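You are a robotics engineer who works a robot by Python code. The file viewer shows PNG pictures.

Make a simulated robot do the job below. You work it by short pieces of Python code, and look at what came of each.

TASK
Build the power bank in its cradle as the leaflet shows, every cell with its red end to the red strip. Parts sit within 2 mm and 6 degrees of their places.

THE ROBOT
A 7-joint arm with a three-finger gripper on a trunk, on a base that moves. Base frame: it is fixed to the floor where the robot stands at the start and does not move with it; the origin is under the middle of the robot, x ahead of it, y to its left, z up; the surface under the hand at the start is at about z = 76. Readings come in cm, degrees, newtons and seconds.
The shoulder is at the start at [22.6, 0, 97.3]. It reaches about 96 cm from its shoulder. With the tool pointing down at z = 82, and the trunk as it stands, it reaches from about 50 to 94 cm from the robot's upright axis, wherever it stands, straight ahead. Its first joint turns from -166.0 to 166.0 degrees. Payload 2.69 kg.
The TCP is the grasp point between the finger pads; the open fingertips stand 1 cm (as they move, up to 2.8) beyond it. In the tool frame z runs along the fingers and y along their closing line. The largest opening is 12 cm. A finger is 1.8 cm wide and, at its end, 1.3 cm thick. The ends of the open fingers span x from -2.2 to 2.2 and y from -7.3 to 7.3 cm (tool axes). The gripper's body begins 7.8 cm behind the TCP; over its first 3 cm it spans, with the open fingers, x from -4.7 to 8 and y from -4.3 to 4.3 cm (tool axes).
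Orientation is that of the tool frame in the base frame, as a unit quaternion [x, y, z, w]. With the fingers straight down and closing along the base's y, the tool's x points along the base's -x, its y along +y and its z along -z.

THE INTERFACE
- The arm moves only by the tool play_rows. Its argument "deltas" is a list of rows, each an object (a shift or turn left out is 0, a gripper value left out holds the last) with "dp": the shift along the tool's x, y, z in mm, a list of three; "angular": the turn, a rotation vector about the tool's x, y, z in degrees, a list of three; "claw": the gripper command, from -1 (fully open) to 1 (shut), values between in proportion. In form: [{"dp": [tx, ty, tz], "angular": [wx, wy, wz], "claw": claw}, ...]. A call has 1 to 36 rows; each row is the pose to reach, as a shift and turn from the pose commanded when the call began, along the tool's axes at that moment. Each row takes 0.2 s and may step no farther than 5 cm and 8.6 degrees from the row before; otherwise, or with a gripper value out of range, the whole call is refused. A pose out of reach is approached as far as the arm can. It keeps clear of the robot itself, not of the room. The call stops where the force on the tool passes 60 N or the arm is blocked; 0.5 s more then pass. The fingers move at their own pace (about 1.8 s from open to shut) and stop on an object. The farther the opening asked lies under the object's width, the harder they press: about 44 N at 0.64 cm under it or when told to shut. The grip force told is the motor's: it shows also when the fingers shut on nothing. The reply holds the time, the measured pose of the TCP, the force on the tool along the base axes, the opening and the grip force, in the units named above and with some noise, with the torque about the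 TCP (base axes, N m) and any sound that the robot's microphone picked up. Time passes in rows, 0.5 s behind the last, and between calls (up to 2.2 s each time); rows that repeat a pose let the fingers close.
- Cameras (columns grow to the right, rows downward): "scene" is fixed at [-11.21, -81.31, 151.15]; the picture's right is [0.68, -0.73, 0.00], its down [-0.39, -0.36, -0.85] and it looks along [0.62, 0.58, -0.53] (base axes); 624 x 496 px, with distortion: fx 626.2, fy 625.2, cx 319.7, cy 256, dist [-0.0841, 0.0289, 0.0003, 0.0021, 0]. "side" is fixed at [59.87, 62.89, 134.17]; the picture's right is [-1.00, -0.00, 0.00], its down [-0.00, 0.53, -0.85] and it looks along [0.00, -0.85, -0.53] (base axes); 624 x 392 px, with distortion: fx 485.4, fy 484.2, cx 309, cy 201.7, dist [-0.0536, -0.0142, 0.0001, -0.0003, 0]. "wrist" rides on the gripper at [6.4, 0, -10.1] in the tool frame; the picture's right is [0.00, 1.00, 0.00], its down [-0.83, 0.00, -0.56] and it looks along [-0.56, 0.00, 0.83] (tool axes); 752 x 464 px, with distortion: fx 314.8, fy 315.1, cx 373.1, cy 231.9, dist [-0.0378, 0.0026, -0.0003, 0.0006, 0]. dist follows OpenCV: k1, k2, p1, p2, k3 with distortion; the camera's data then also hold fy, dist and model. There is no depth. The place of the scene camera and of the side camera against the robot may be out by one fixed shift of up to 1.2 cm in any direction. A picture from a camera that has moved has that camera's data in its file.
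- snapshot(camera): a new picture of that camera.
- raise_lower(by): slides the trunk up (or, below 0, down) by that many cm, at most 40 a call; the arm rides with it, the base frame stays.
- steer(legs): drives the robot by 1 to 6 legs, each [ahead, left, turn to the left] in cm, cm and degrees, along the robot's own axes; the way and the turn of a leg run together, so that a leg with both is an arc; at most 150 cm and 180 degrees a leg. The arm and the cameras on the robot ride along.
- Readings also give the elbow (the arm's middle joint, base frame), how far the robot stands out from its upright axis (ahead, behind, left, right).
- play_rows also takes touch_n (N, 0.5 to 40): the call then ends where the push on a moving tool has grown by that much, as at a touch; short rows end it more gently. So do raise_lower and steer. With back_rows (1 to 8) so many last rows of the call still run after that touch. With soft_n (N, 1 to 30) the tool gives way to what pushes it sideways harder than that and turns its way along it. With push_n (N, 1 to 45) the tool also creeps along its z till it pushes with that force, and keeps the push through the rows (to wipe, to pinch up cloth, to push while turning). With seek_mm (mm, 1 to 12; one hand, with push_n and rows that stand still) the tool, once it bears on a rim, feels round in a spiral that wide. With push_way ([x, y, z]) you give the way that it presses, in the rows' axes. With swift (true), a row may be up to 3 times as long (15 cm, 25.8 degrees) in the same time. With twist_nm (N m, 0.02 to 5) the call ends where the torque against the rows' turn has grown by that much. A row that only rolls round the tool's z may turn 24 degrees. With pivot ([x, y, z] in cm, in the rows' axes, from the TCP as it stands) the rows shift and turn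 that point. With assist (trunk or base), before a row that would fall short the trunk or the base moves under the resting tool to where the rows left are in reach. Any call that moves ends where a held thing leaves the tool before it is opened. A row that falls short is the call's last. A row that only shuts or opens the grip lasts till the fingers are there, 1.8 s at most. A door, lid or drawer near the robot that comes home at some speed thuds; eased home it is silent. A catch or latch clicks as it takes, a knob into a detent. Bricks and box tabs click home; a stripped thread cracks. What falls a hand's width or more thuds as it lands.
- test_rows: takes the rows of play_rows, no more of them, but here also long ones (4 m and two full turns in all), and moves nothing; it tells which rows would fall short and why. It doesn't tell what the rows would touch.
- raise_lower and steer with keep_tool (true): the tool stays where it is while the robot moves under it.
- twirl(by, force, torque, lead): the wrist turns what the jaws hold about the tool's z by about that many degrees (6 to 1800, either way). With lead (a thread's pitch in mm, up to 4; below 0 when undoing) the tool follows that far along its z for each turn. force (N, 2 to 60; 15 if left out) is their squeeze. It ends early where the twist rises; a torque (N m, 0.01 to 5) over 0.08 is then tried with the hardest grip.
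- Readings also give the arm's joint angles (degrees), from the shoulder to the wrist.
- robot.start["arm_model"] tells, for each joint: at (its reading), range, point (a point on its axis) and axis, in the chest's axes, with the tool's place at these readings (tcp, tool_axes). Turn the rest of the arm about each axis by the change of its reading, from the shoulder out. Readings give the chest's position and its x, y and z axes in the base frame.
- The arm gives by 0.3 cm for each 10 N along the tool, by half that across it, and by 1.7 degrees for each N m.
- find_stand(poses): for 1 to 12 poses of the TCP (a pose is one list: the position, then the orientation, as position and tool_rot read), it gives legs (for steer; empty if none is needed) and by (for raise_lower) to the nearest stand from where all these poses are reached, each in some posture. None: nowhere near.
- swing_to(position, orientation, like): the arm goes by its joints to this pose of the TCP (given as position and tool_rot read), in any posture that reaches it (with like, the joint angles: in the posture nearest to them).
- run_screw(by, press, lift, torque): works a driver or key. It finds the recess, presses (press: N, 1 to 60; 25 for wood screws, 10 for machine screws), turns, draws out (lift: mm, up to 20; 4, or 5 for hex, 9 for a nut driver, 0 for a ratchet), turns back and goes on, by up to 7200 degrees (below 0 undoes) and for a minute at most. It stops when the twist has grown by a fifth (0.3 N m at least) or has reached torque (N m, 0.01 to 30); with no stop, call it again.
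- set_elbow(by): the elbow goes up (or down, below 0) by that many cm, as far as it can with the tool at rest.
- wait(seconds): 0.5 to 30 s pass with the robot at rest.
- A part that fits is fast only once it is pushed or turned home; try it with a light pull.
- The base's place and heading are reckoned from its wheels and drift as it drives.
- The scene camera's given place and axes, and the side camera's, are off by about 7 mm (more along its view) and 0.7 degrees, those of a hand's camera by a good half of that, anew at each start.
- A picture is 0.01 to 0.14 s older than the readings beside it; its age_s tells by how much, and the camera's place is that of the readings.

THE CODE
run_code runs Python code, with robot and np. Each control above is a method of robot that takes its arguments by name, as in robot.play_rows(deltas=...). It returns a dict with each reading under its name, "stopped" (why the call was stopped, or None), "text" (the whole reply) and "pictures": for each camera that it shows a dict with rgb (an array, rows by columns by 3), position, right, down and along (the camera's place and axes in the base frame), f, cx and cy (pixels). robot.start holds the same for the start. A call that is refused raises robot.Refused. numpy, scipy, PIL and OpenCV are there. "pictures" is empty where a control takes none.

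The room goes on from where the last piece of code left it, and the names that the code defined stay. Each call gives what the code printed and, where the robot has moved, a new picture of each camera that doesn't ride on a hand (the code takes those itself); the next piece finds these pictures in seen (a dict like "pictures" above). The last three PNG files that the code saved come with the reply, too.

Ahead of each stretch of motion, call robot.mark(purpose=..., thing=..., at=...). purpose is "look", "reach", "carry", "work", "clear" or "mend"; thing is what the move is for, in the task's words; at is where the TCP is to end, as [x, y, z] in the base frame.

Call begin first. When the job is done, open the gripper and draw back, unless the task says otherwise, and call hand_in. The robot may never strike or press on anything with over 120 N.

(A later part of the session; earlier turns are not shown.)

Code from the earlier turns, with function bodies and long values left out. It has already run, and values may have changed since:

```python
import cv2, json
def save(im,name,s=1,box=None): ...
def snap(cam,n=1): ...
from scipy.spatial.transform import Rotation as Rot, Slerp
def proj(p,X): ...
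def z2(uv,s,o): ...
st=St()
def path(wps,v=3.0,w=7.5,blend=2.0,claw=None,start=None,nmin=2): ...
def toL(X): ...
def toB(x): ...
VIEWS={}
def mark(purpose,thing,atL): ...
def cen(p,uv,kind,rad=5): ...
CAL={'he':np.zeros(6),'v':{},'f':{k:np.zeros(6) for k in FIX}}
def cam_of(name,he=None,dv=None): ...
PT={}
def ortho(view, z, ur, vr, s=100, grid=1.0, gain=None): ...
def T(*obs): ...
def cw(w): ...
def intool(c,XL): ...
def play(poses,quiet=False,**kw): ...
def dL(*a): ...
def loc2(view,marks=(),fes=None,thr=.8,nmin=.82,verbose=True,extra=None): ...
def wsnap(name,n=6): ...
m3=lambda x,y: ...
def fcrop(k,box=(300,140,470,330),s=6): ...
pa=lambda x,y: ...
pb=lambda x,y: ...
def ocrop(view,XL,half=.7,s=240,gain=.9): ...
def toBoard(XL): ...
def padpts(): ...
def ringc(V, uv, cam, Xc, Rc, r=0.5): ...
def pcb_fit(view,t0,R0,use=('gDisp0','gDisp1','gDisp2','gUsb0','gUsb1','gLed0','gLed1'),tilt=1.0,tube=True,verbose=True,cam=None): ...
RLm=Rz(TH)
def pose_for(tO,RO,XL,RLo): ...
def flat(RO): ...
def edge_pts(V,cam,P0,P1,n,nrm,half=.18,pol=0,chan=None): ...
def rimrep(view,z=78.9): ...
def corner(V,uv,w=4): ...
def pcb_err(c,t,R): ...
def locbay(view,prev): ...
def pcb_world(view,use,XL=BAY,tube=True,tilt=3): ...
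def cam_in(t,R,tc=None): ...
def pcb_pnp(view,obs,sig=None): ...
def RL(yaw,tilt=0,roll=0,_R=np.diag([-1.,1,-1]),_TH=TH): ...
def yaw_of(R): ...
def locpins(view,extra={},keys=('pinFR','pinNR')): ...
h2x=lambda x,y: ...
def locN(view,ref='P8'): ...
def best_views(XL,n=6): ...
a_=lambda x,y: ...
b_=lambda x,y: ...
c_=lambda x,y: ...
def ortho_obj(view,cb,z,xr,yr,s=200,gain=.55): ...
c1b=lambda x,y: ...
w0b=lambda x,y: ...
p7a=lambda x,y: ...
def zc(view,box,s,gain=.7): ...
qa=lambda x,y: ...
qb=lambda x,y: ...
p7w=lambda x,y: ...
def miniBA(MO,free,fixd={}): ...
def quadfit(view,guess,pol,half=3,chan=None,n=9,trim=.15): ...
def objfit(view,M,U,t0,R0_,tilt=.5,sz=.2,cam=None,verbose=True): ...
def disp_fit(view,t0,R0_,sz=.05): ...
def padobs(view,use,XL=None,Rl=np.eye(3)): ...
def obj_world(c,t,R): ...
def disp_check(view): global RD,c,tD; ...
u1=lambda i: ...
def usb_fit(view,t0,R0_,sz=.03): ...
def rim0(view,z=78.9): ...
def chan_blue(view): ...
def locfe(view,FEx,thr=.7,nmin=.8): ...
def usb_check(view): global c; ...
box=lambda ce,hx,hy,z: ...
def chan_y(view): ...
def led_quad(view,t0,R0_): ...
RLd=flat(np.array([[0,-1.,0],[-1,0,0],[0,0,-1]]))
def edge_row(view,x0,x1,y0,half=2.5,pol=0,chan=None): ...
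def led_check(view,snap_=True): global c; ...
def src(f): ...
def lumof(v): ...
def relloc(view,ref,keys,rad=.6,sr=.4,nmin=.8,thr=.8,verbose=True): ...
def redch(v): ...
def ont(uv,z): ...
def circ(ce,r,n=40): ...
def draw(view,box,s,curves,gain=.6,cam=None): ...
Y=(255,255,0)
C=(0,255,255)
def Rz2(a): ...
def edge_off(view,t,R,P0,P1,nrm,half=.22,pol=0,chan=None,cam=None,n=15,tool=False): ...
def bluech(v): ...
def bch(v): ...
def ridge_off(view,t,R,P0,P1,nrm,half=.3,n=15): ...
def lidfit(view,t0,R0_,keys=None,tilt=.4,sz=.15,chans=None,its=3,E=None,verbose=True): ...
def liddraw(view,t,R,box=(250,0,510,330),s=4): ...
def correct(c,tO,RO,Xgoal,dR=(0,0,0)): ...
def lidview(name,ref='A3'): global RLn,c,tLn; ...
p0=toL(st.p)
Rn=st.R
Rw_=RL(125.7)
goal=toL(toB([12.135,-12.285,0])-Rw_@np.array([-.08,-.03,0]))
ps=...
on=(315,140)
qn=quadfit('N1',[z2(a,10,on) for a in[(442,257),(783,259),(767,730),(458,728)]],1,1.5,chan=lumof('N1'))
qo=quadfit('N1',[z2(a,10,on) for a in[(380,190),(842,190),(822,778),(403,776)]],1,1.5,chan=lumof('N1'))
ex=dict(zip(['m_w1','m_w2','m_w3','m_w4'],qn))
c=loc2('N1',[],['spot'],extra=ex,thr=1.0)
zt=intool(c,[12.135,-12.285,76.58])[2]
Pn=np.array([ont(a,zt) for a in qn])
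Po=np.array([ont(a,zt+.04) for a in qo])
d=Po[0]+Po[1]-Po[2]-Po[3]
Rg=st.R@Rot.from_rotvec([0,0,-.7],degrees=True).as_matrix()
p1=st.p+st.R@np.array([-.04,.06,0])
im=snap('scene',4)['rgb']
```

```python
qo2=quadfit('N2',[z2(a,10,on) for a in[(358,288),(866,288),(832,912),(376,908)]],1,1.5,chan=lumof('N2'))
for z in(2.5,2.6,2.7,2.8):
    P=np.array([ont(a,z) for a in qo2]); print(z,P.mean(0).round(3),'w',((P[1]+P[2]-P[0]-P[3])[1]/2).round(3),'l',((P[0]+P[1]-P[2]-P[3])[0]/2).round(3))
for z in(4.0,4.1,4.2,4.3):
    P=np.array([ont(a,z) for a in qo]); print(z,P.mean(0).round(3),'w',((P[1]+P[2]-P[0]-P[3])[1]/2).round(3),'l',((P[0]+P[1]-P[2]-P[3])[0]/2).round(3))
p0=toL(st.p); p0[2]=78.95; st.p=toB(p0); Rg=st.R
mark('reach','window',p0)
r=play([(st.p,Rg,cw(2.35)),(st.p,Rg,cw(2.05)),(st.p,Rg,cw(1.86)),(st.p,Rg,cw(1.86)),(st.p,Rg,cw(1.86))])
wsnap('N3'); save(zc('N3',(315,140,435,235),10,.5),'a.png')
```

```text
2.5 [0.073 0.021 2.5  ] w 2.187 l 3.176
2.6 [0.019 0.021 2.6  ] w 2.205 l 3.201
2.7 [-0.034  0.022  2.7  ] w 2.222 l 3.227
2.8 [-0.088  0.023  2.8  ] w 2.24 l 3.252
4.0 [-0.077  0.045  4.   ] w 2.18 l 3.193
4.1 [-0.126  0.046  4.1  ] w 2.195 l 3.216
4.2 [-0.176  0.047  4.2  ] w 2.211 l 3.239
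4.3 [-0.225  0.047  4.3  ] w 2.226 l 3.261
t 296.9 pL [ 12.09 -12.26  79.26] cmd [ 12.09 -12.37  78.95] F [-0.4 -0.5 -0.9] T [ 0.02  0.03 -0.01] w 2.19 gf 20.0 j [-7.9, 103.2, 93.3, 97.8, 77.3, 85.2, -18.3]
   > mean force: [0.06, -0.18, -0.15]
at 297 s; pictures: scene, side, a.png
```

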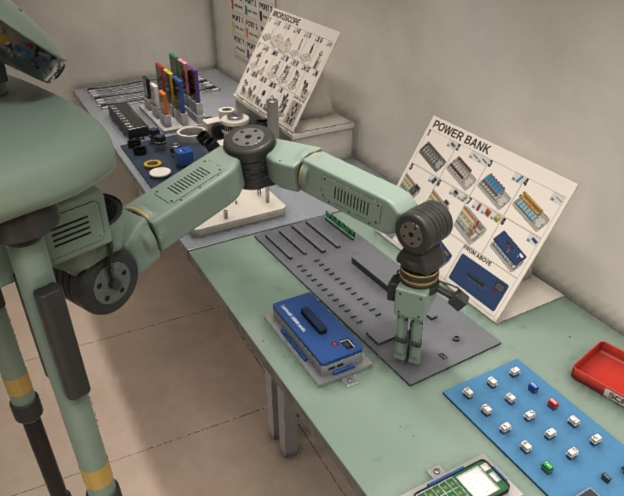

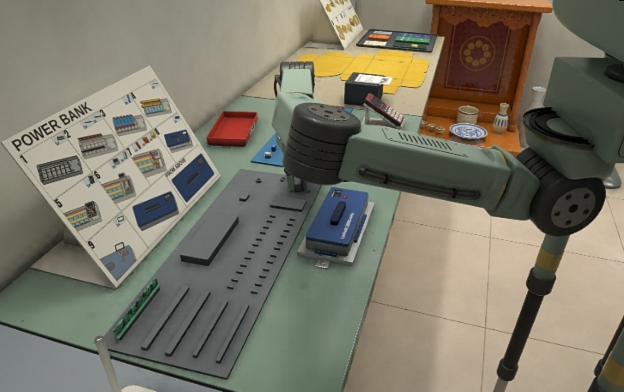

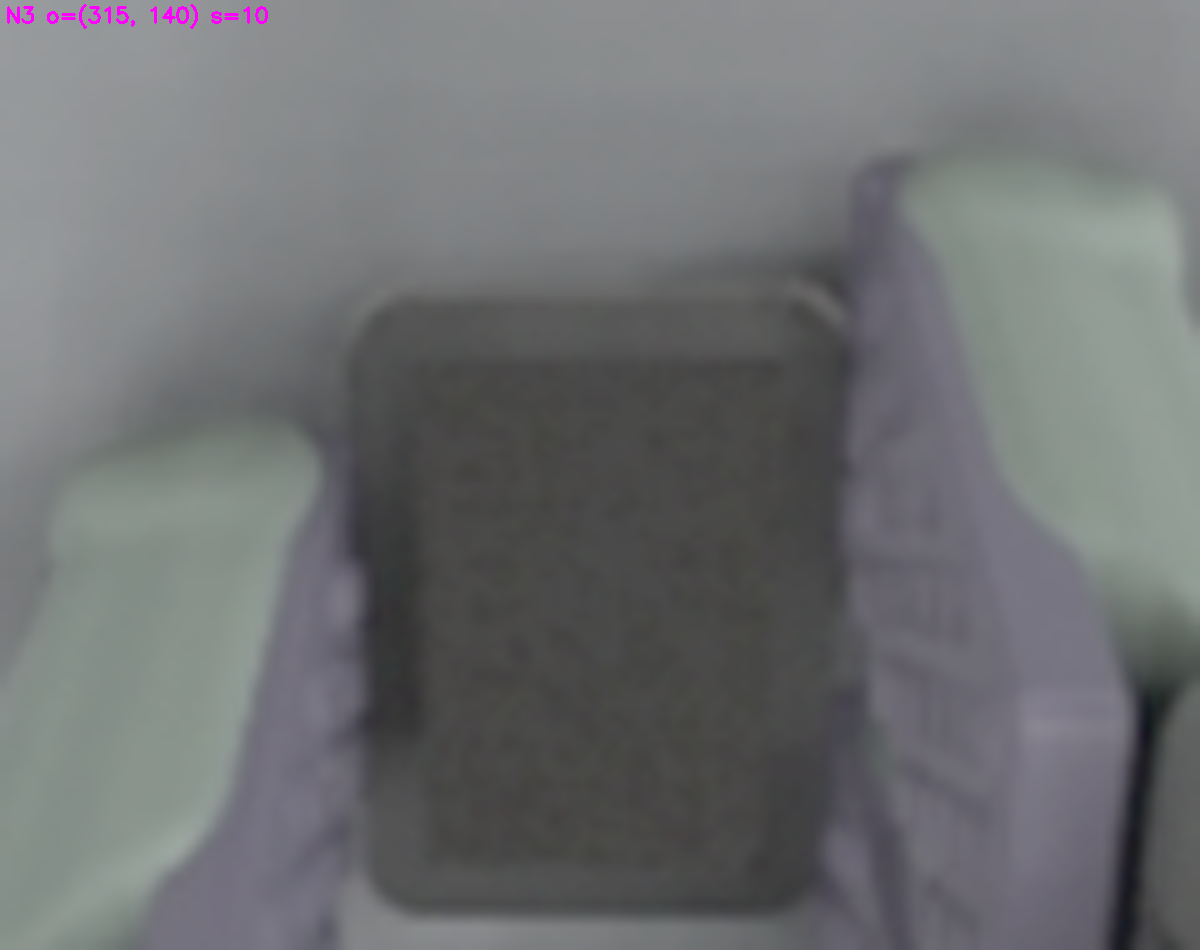

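```python
p0=toL(st.p); goal=np.array([1.72,-7.56,83.3]); Rp=RL(90.2)
mark('carry','window',goal)
ps=path([(toB(p0+[0,0,1.6]),st.R),(toB([10.3,-11.4,83.7]),RL(115)),(toB([goal[0]+1.5,goal[1]-.7,84.5]),RL(92)),(toB(goal+[0,0,.6]),Rp),(toB(goal),Rp)],v=1.6,w=6,blend=.8)
r=play(ps)
wsnap('N4'); c=locbay('N4','P4'); save(VIEWS['N4']['rgb'],'b.png',2); save(zc('N4',(315,130,435,235),10,.6),'a.png')
```

```text
t 299.8 pL [ 1.76 -7.33 83.63] cmd [ 1.72 -7.56 83.3 ] F [ 0.2  0.2 -0.7] T [0.05 0.01 0.03] w 2.19 gf 19.9 j [-21.1, 104.8, 82.5, 120.0, 73.5, 89.1, 7.4]
loc N4 spot2 q1 q4 qs1 qs2 | d [ 0.01  0.05 -0.05] max 0.7 rel [ 2.287 -9.501 83.518] err [-0.    0.01  0.22] rot [ 0.12 -0.09 -0.18]
at 300 s; pictures: scene, side, b.png, a.png
```

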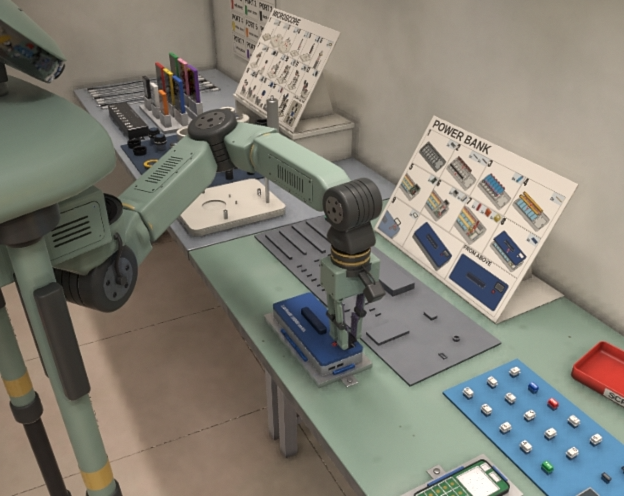

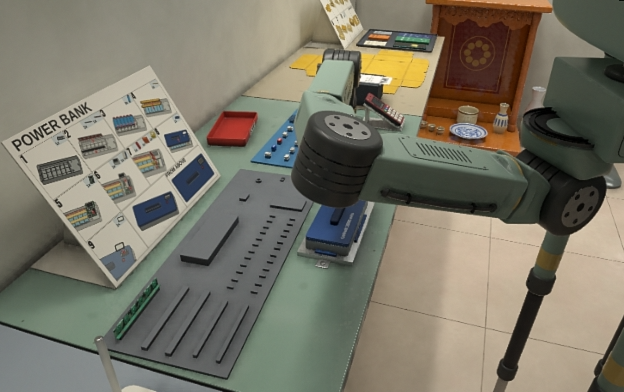

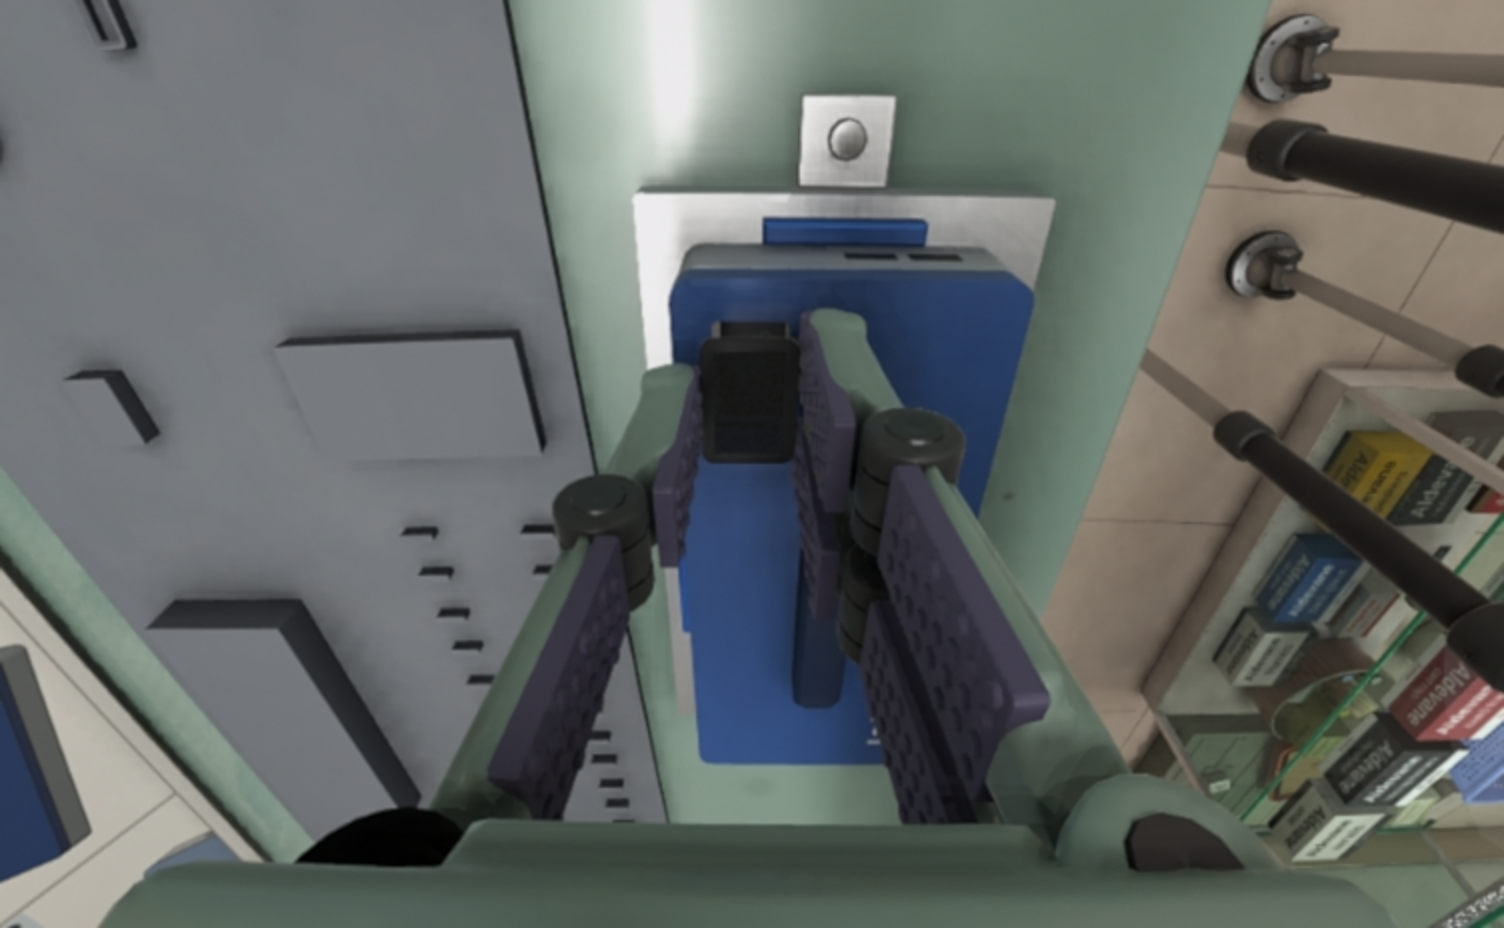

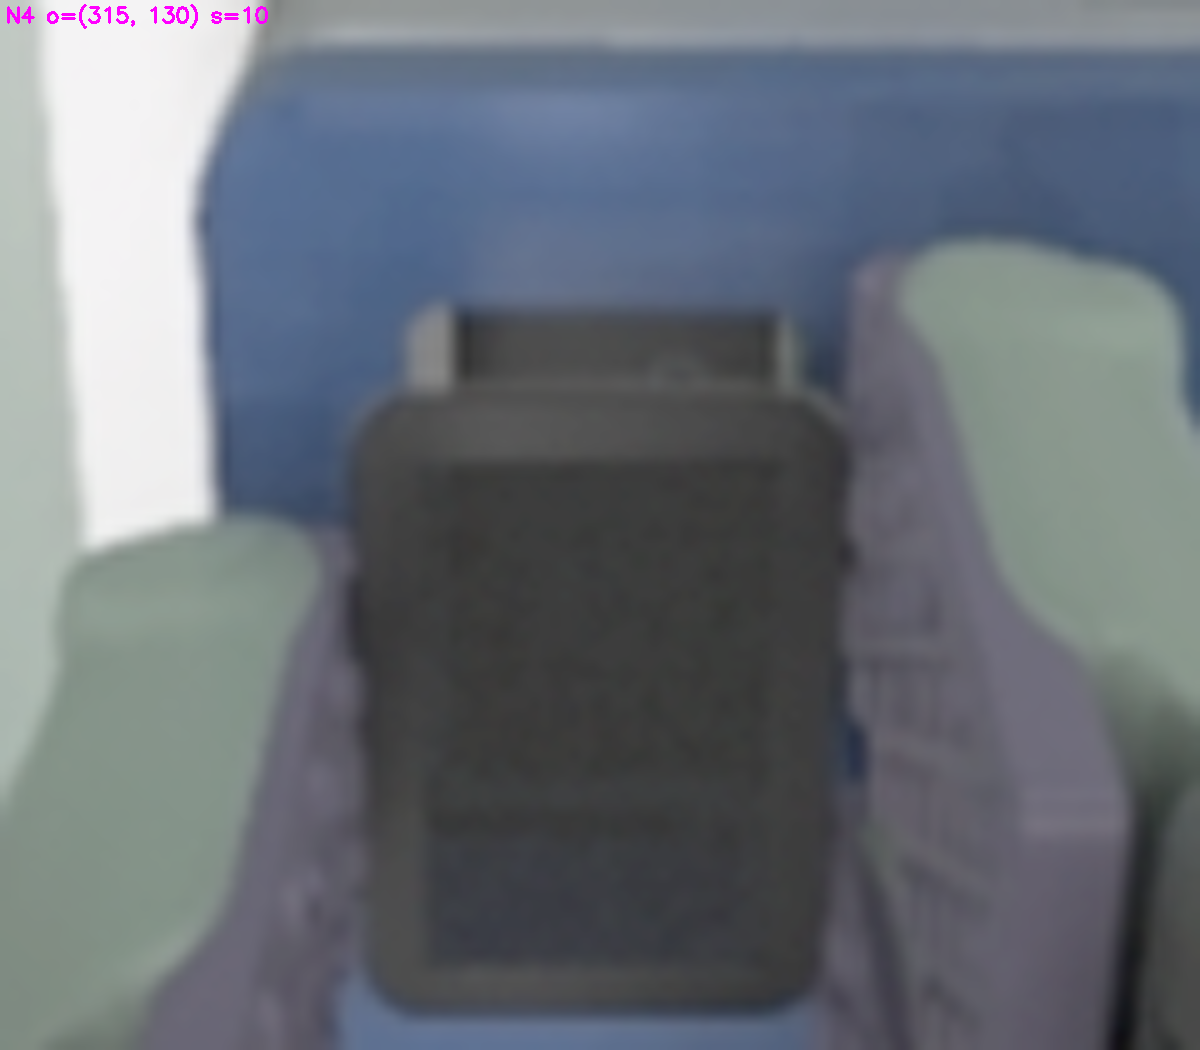

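```python
def winfit(view,t0,zfix=2.6):
    lum=lumof(view); I=RLd.astype(float); out={}
    for k,(a,b,nr) in {'R':((-.6,-1.6,0),(.6,-1.6,0),(0,-1,0)),'L':((-.6,1.6,0),(.6,1.6,0),(0,1,0)),'pR':((-.6,-1.3,0),(.6,-1.3,0),(0,-1,0)),'Ra':((-.7,1.6,0),(-.2,1.6,0),(0,1,0)),'Rb':((.2,1.6,0),(.7,1.6,0),(0,1,0)),'F':((1.1,.8,0),(1.1,1.25,0),(1,0,0)),'N':((-1.1,.8,0),(-1.1,1.25,0),(-1,0,0)),'F2':((1.1,-1.25,0),(1.1,-.9,0),(1,0,0)),'N2':((-1.1,-1.25,0),(-1.1,-.9,0),(-1,0,0))}.items():
        o,g_=edge_off(view,t0,I,a,b,nr,half=.16,pol=1,chan=lum,tool=True); out[k]=round(o,3)
    return out
tW=np.array([-.01,-.04,2.6])
for v in('N3','N4'): print(v,winfit(v,tW))
LE2={'f1':((4.18,-8.9,0),(4.18,-7.9,0),(1,0,0),'b',-1),'f3':((4.18,6,0),(4.18,8.6,0),(1,0,0),'b',-1),'n1':((-4.18,-8.9,0),(-4.18,-7,0),(-1,0,0),'b',-1),'n2':((-4.18,-6,0),(-4.18,-3.5,0),(-1,0,0),'b',-1),'e1':((-1.5,9.66,0),(3,9.66,0),(0,1,0),'b',-1),'wR':((1.75,-8.63,0),(2.85,-8.63,0),(0,-1,0),'b',1)}
lidL=np.array([-.59,-.375,79.64]); t0=intool(c,lidL); R0l=c['tR'].T@RLm@Rz2(.2)
tq,Rq_=lidfit('N4',t0,R0l,E=LE2,tilt=.2,sz=.08); print('pred',t0.round(3))
oc=tq+Rq_@np.array([2.295,-7.225,0]); print('opening in tool',oc.round(3),'L',obj_world(c,oc,Rq_)[0].round(3))
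for uv in[z2((408,350),10,(315,130)),z2((805,350),10,(315,130)),z2((600,308),10,(315,130))]: print(ont(uv,oc[2]).round(3))
wrect=lambda t,hx,hy:t+np.array([[hx,hy,0],[hx,-hy,0],[-hx,-hy,0],[-hx,hy,0],[hx,hy,0]])
save(draw('N4',(335,145,415,240),12,[(wrect(tW,1.6,1.1),'t',C),(wrect(tW,1.3,.8),'t',C),(oc+np.array([[.905,1.405,0],[.905,-1.405,0],[-.905,-1.405,0],[-.905,1.405,0],[.905,1.405,0]])@Rq_.T,'t',Y)],gain=.45),'a.png')
```

```text
N3 {'R': -0.025, 'L': 0.007, 'pR': -0.0, 'Ra': 0.002, 'Rb': 0.012, 'F': -0.018, 'N': 0.023, 'F2': -0.009, 'N2': 0.007}
N4 {'R': 0.006, 'L': 0.008, 'pR': -0.007, 'Ra': 0.0, 'Rb': 0.015, 'F': -0.018, 'N': 0.018, 'F2': -0.006, 'N2': 0.004}
N4 t [-7.169  2.335  3.935] rot vs RLd [-0.06 -0.06 -0.22] {'f1': -0.1, 'f3': -0.0, 'n1': 0.0, 'n2': 0.1, 'e1': -0.1, 'wR': 0.0}
pred [-7.168  2.311  3.889]
opening in tool [0.048 0.013 3.945] L [ 1.71  -7.59  79.573]
[ 1.238 -0.931  3.945]
[1.259 0.929 3.945]
[ 1.454 -0.033  3.945]
at 300 s; pictures: a.png
```

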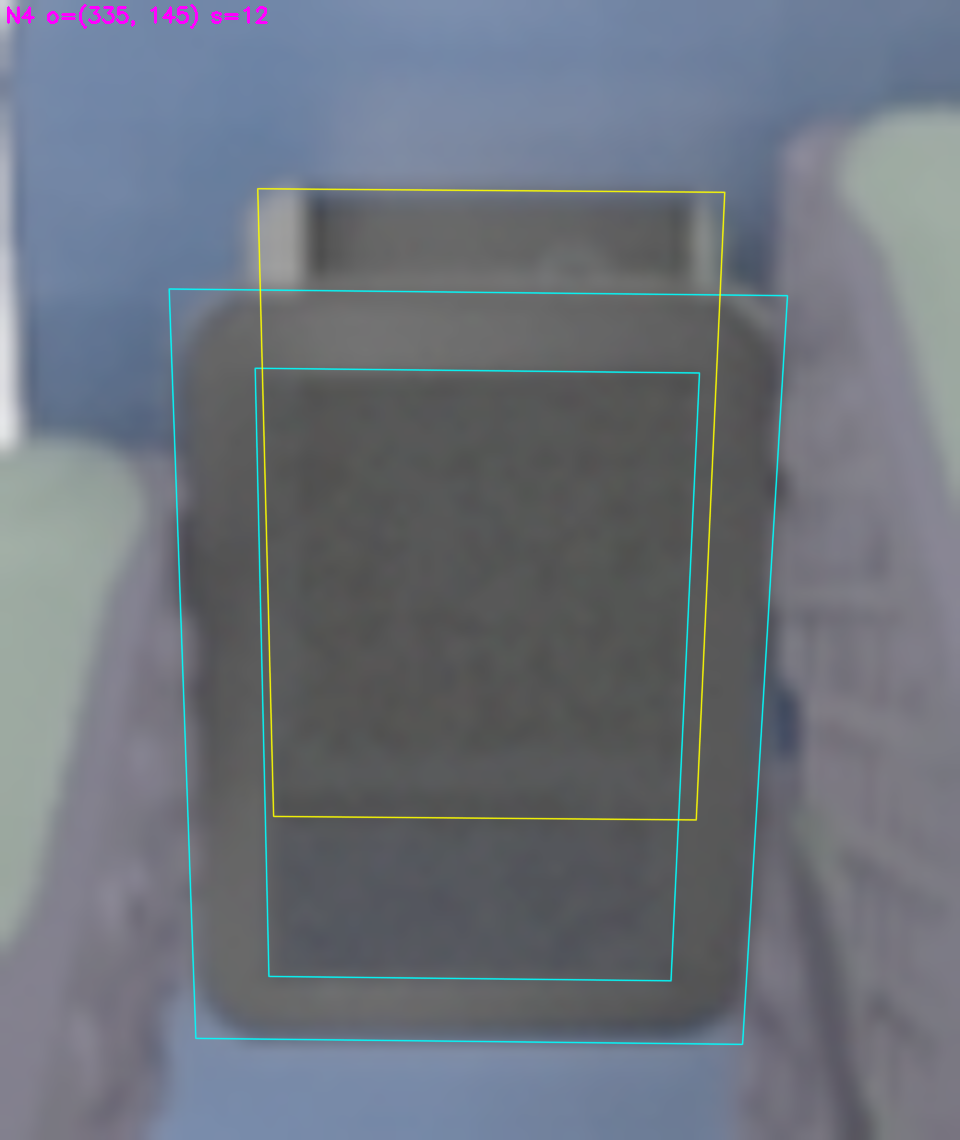

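```python
tW=np.array([-.02,-.03,2.6])
p1=st.p+st.R@np.array([.05,.025,0]); Rg=st.R
mark('carry','window',toL(p1)-[0,0,.85])
r=play([(p1-dL(0,0,z),Rg,None) for z in(.2,.45,.68,.82,.85)],touch_n=2)
def winview(name,dz):
    global c,tq,Rq_,oc
    wsnap(name); c=locbay(name,'P4')
    E=dict(LE2); E.pop('wR'); E['e0']=((-3.3,-9.66,-.8),(-1.0,-9.66,-.8),(0,-1,0),'b',-1); E['e00']=((.5,-9.66,-.8),(3.3,-9.66,-.8),(0,-1,0),'b',-1)
    tq,Rq_=lidfit(name,tq-[0,0,dz],Rq_,E=E,tilt=.2,sz=.1)
    oc=tq+Rq_@np.array([2.295,-7.225,0]); print('opening in tool',oc.round(3),'by landmarks',intool(c,[1.71,-7.59,79.575]).round(3))
    save(draw(name,(335,145,415,240),12,[(wrect(tW,1.6,1.1),'t',C),(oc+np.array([[.905,1.405,0],[.905,-1.405,0],[-.905,-1.405,0],[-.905,1.405,0],[.905,1.405,0]])@Rq_.T,'t',Y)],gain=.45),'a.png')
E=dict(LE2); E.pop('wR'); E['e0']=((-3.3,-9.66,-.8),(-1.0,-9.66,-.8),(0,-1,0),'b',-1); E['e00']=((.5,-9.66,-.8),(3.3,-9.66,-.8),(0,-1,0),'b',-1)
a_,b_=lidfit('N4',tq,Rq_,E=E,tilt=.2,sz=.1); print('N4 same method',(a_+b_@np.array([2.295,-7.225,0])).round(3))
winview('N5',.85)
```

```text
t 301.4 pL [ 1.86 -7.63 82.91] cmd [ 1.7  -7.61 82.48] F [ 0.  -0.4  0.9] T [ 0.02 -0.03 -0.02] w 2.19 gf 19.9 j [-20.9, 104.3, 83.4, 120.4, 74.4, 88.5, 7.0]
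   > stopped in row 5: the force on the tool changed by as much as was asked; the commanded pose now lies on the row's line, as far along as the tool got
N4 t [-7.201  2.339  3.944] rot vs RLd [-0.03 -0.05 -0.23] {'f1': -0.0, 'f3': 0.1, 'n1': -0.0, 'n2': 0.0, 'e1': 0.0, 'e0': 0.2, 'e00': -0.2}
N4 same method [0.015 0.015 3.952]
loc N5 spot2 q1 q4 qs1 qs2 | d [-0.02 -0.07 -0.05] max 0.7 rel [ 2.268 -9.599 82.744] err [ 0.   -0.04  0.26] rot [ 0.1  -0.14 -0.16]
N5 t [-7.297  2.309  3.167] rot vs RLd [-0.05 -0.03 -0.19] {'f1': -0.0, 'f3': 0.0, 'n1': -0.0, 'n2': 0.1, 'e1': 0.0, 'e0': 0.1, 'e00': -0.1}
opening in tool [-0.08  -0.01   3.173] by landmarks [-0.053 -0.005  3.169]
at 301 s; pictures: scene, side, a.png
```

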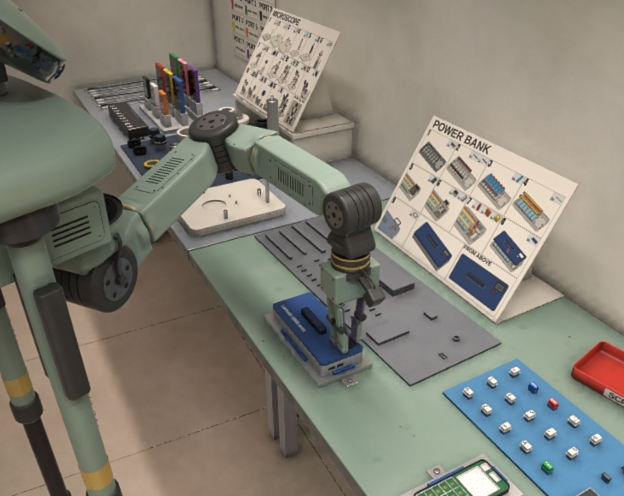

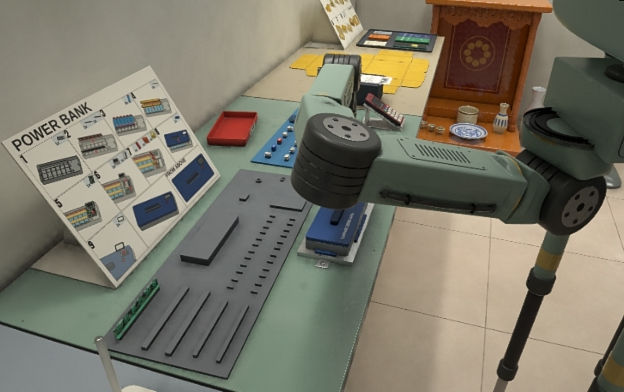

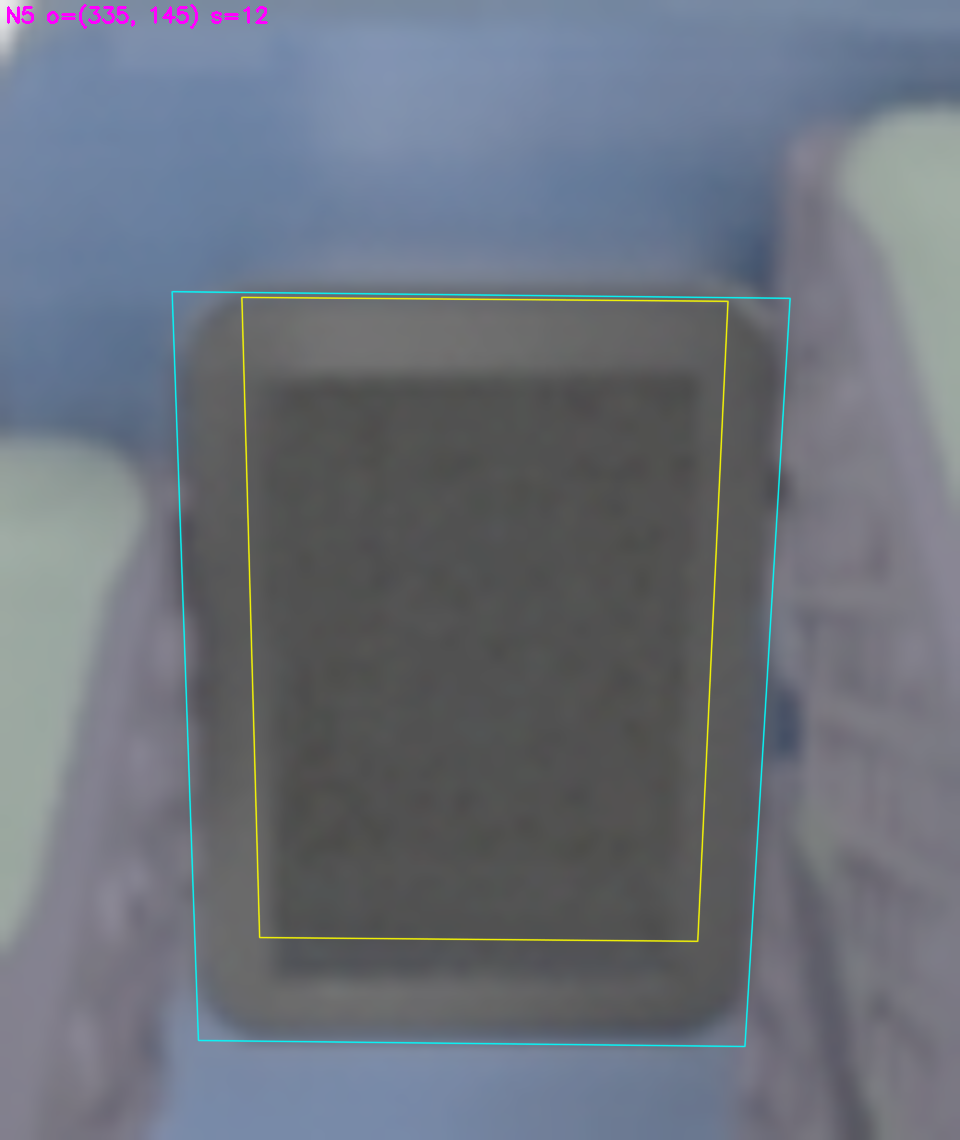

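```python
p0=st.p+dL(0,0,.03); Rg=st.R
mark('clear','window',toL(p0)+[0,0,.7])
r=play([(p0,Rg,cw(2.6)),(p0+dL(0,0,.02),Rg,cw(2.6)),(p0+dL(0,0,.06),Rg,cw(2.6)),(p0+dL(0,0,.35),Rg,cw(2.6)),(p0+dL(0,0,.7),Rg,cw(2.6))])
winview('N6',-.7)
wr=lambda hx,hy,dz:oc+np.array([[hx,hy,dz],[hx,-hy,dz],[-hx,-hy,dz],[-hx,hy,dz],[hx,hy,dz]])@Rq_.T
save(draw('N6',(335,140,415,235),12,[(wr(1.1,1.6,.14),'t',C),(wr(.8,1.3,.14),'t',C)],gain=.45),'a.png')
im=snap('scene',4)['rgb']; save(cv2.resize(im[315:375,320:380].astype(np.uint8),None,fx=14,fy=14,interpolation=cv2.INTER_CUBIC),'b.png')
```

```text
t 303.1 pL [ 1.78 -7.44 83.69] cmd [ 1.7  -7.61 83.21] F [-0.5  0.   0. ] T [-0.04  0.03  0.04] w 2.62 gf 0.1 j [-21.1, 104.8, 82.5, 120.1, 73.5, 89.0, 7.3]
loc N6 spot2 q1 q4 qs1 qs2 | d [-0.09  0.14 -0.16] max 0.5 rel [ 2.285 -9.518 83.5  ] err [0.02 0.04 0.29] rot [ 0.12  0.   -0.14]
N6 t [-7.21   2.303  3.923] rot vs RLd [-0.04  0.04 -0.12] {'f1': -0.0, 'f3': 0.1, 'n1': 0.0, 'n2': -0.1, 'e1': 0.1, 'e0': 0.1, 'e00': -0.1}
opening in tool [ 0.01  -0.007  3.92 ] by landmarks [0.03  0.005 3.925]
at 303 s; pictures: scene, side, a.png, b.png
```

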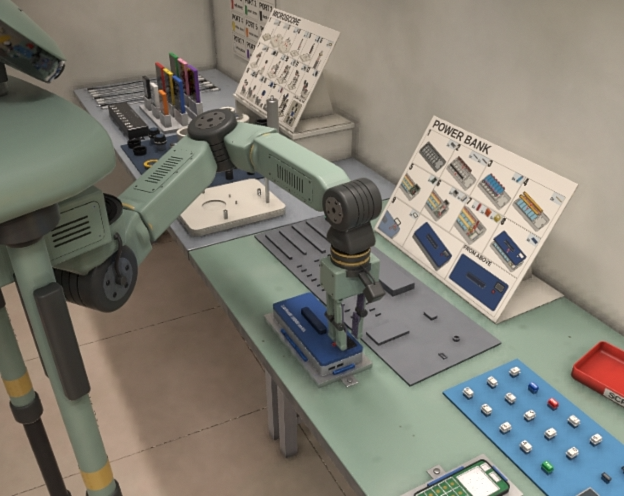

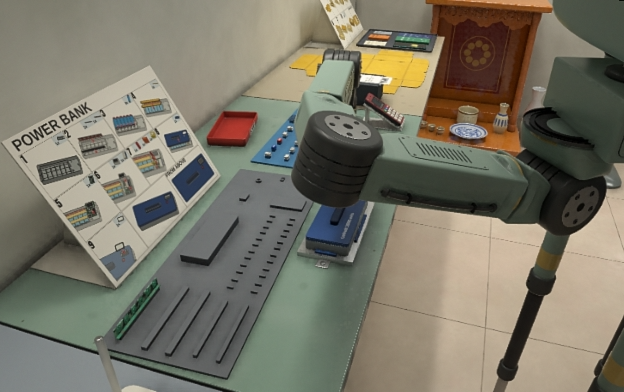

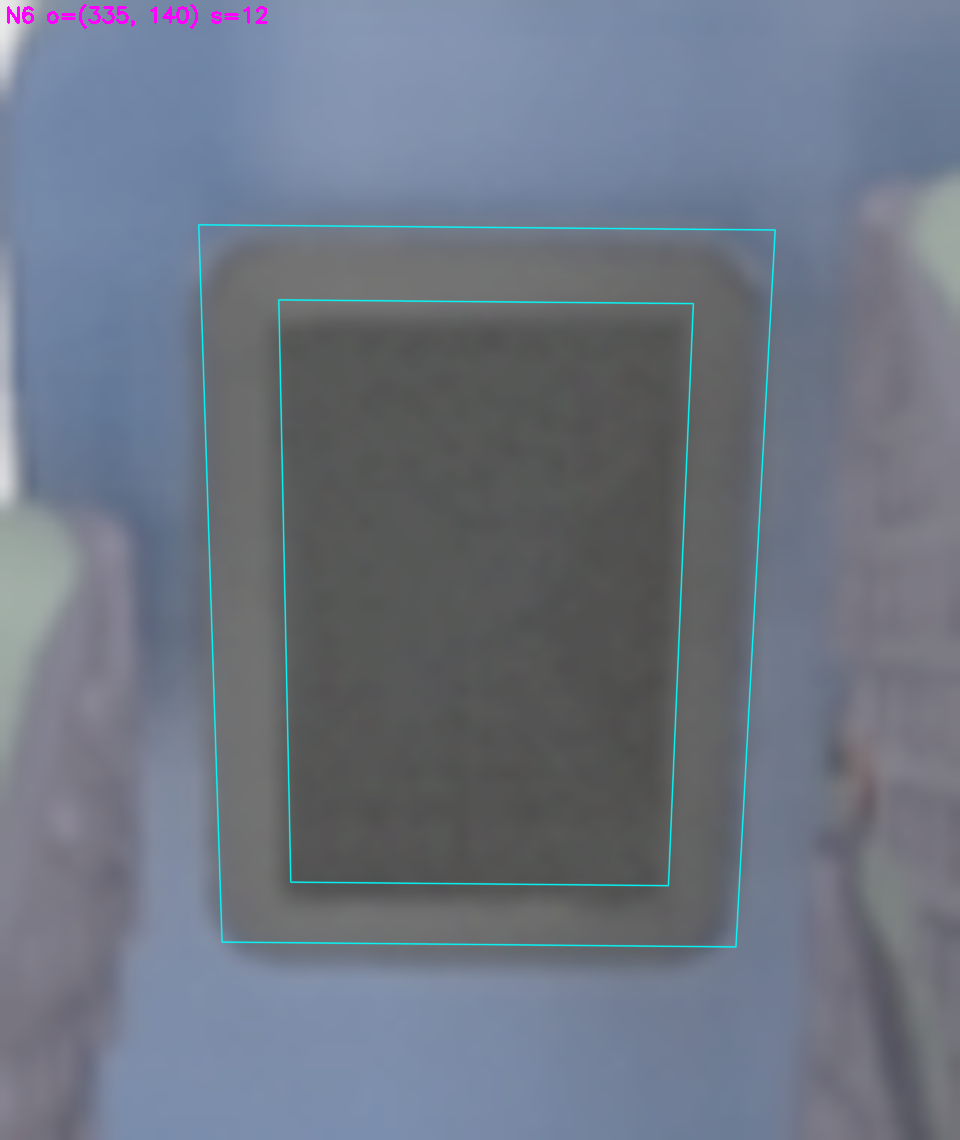

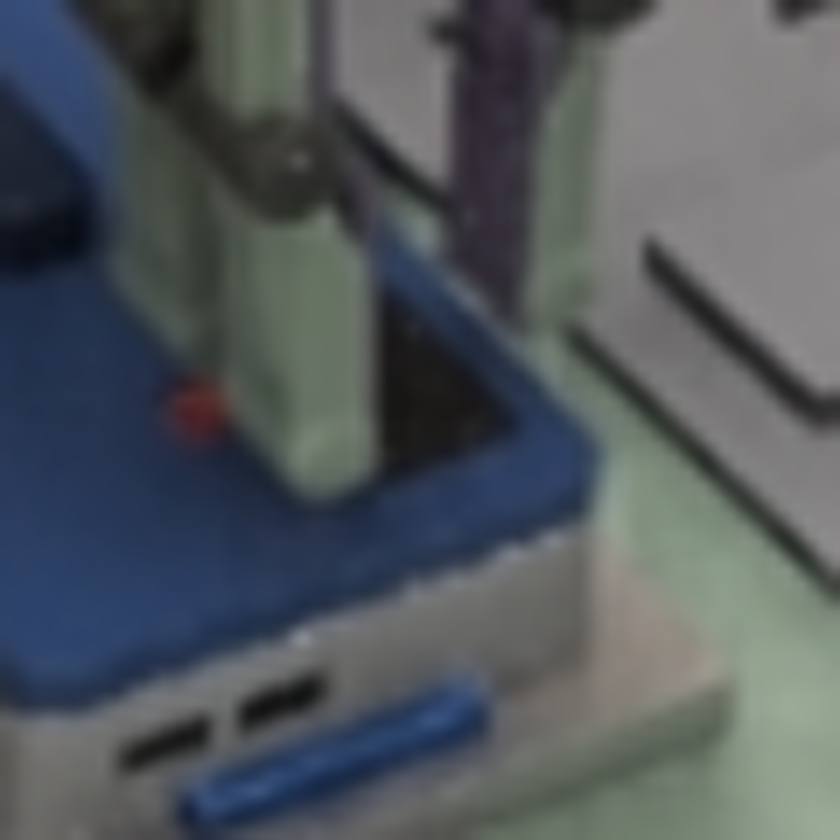

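```python
o6n=(335,140)
qp=quadfit('N6',[z2(a,12,o6n) for a in[(272,320),(692,320),(662,903),(286,900)]],1,1.5,chan=lumof('N6'))
qf=quadfit('N6',[z2(a,12,o6n) for a in[(195,232),(768,235),(726,975),(213,972)]],1,1.5,chan=bch('N6'))
Mp=np.array([[.8,-1.3,0],[-.8,-1.3,0],[-.8,1.3,0],[.8,1.3,0]]); Mf=np.array([[1.1,-1.6,0],[-1.1,-1.6,0],[-1.1,1.6,0],[1.1,1.6,0]])
for dz in(.14,.3,.5):
    P=np.array([ont(a,oc[2]-dz) for a in qf]); Pp=np.array([ont(a,oc[2]-dz) for a in qp])
    print(dz,'flange ce',(P.mean(0)-oc).round(3),'w near/far',(P[1]-P[0])[1].round(3),(P[2]-P[3])[1].round(3),'l',((P[0]+P[1]-P[2]-P[3])[0]/2).round(3),'| pane ce',(Pp.mean(0)-oc).round(3),'w',(Pp[1]-Pp[0])[1].round(3),(Pp[2]-Pp[3])[1].round(3),'l',((Pp[0]+Pp[1]-Pp[2]-Pp[3])[0]/2).round(3))
```

```text
0.14 flange ce [-0.079 -0.031 -0.14 ] w near/far 2.217 2.248 l 3.287 | pane ce [-0.075 -0.03  -0.14 ] w 1.611 1.623 l 2.627
0.3 flange ce [ 0.    -0.031 -0.3  ] w near/far 2.191 2.222 l 3.249 | pane ce [ 0.005 -0.031 -0.3  ] w 1.593 1.604 l 2.597
0.5 flange ce [ 0.1   -0.032 -0.5  ] w near/far 2.159 2.189 l 3.201 | pane ce [ 0.105 -0.031 -0.5  ] w 1.569 1.581 l 2.559
at 303 s; pictures: none, as the robot has not moved
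```

```python
p0=toL(st.p); Rg=st.R; p1=p0+[-.05,-.05,0]
mark('work','window',[p1[0],p1[1],82.3])
rows=[(toB(p1-[0,0,z]),Rg,1.0) for z in(.05,.15,.28,.4,.5)]
r=play(rows)
r=play([(toB(p1-[0,0,.5+.08*i]),Rg,None) for i in range(1,13)],touch_n=9)
wsnap('N7'); c=locbay('N7','P4')
save(zc('N7',(315,130,435,235),10,.6),'a.png')
```

```text
t 304.8 pL [ 1.7  -7.59 83.25] cmd [ 1.65 -7.66 82.71] F [ 0.6 -0.  -0.8] T [-0.04 -0.02 -0.02] w 0.0 gf 32.9 j [-20.9, 104.5, 83.0, 120.3, 74.1, 88.6, 7.0]
t 307.7 pL [ 1.6  -7.62 82.73] cmd [ 1.65 -7.66 81.83] F [-0.2  0.4  1.4] T [ 0.04  0.03 -0.02] w 0.0 gf 37.7 j [-20.9, 104.3, 83.6, 120.6, 74.5, 88.3, 6.8]
   > heard: snap
   > stopped in row 12: the force on the tool changed by as much as was asked; the commanded pose now lies on the row's line, as far along as the tool got
loc N7 spot2 q1 q4 qs1 qs2 | d [ 0.    0.05 -0.13] max 0.5 rel [ 2.172 -9.627 82.575] err [-0.04 -0.02  0.75] rot [ 0.11 -0.04 -0.14]
at 308 s; pictures: scene, side, a.png
```

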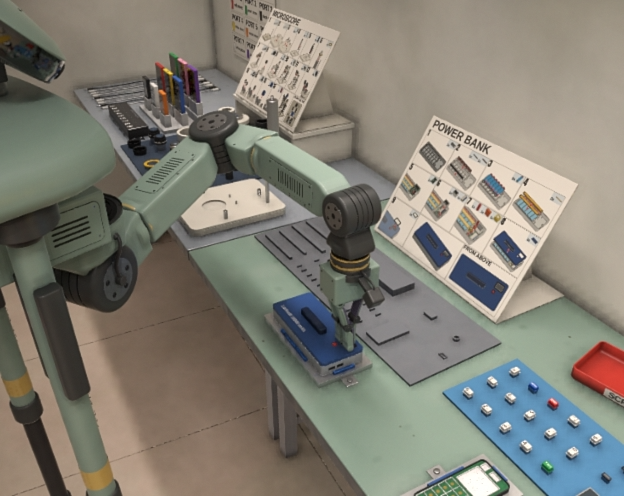

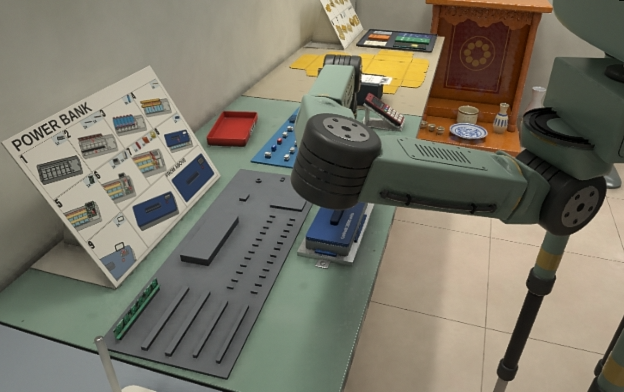

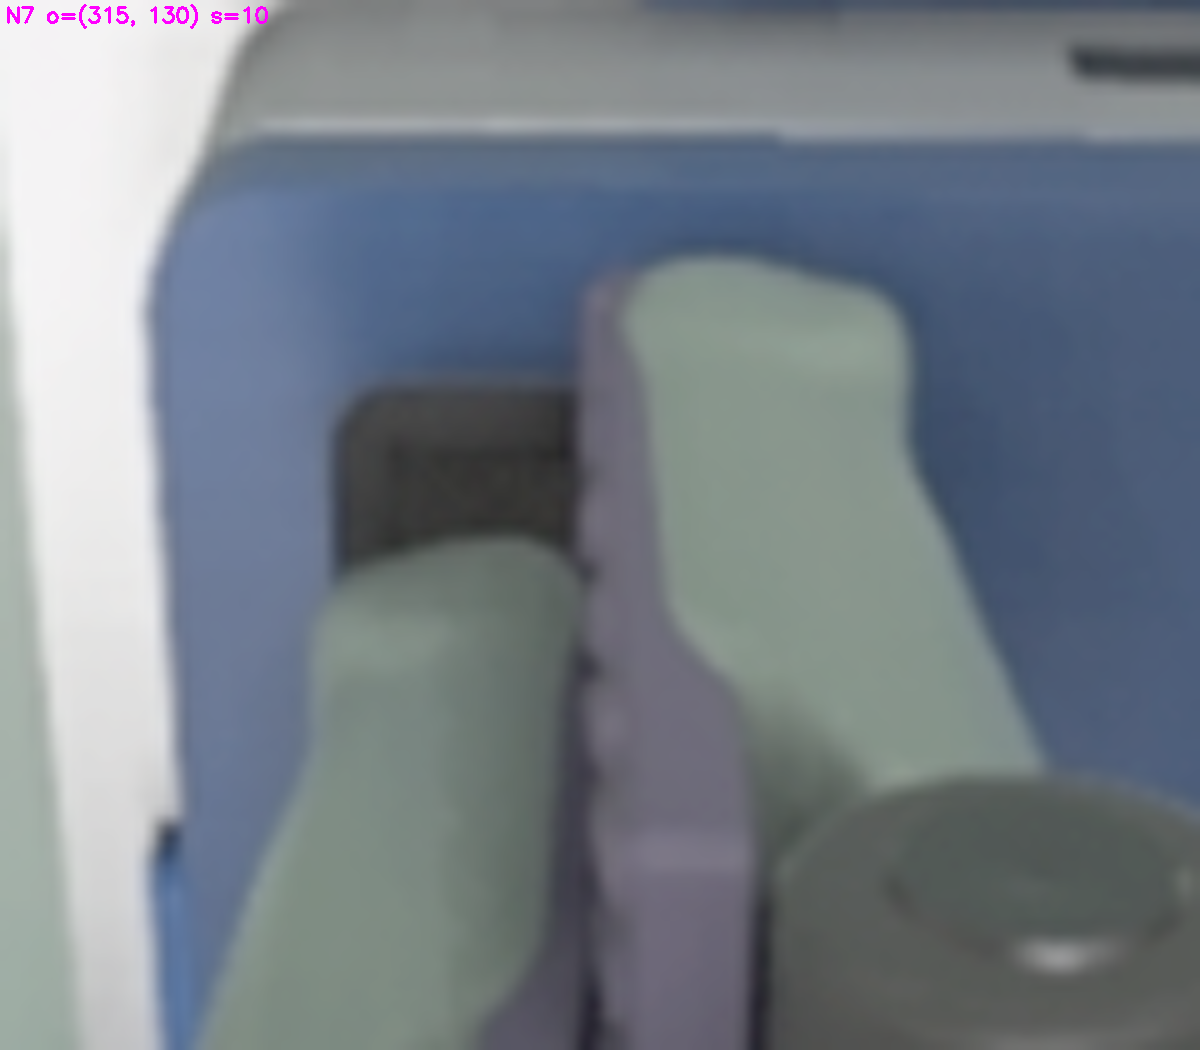

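```python
p0=toL(st.p); p0[2]=82.3; st.p=toB(p0); Rg=st.R
end=np.array([.6,-7.0,90.5])
mark('clear','power bank',end)
rows=[(toB(p0+[0,0,z]),Rg,None) for z in(.1,.25,.6)]
ps=path([(toB(p0+[0,0,3.0]),Rg),(toB(end),Rg)],v=1.3,blend=.8,start=(rows[-1][0],Rg),claw=-1.0)
r=play(rows+ps)
wsnap('N8'); c=locbay('N8','P4')
save(VIEWS['N8']['rgb'],'b.png',2); save(ortho('N8',79.6,(-6.5,5.5),(-12,11.5),58,grid=1,gain=.6),'a.png')
im=snap('scene',6)['rgb']; save(cv2.resize(im[280:395,255:385].astype(np.uint8),None,fx=9,fy=9,interpolation=cv2.INTER_CUBIC),'w.png')
```

```text
t 310.2 pL [ 0.63 -6.94 90.89] cmd [ 0.6 -7.  90.5] F [ 0.3 -0.1  0.2] T [ 0.01 -0.01  0.02] w 12.01 gf 0.0 j [-22.7, 109.5, 73.7, 117.9, 65.3, 94.4, 8.2]
loc N8 spot2 q1 q4 qb qs1 qs2 | d [-0.16 -0.07 -0.1 ] max 0.4 rel [ 1.155 -9.059 90.748] err [-0.02 -0.11  0.25] rot [-0.12 -0.15 -0.23]
at 310 s; pictures: scene, side, b.png, a.png, w.png
```

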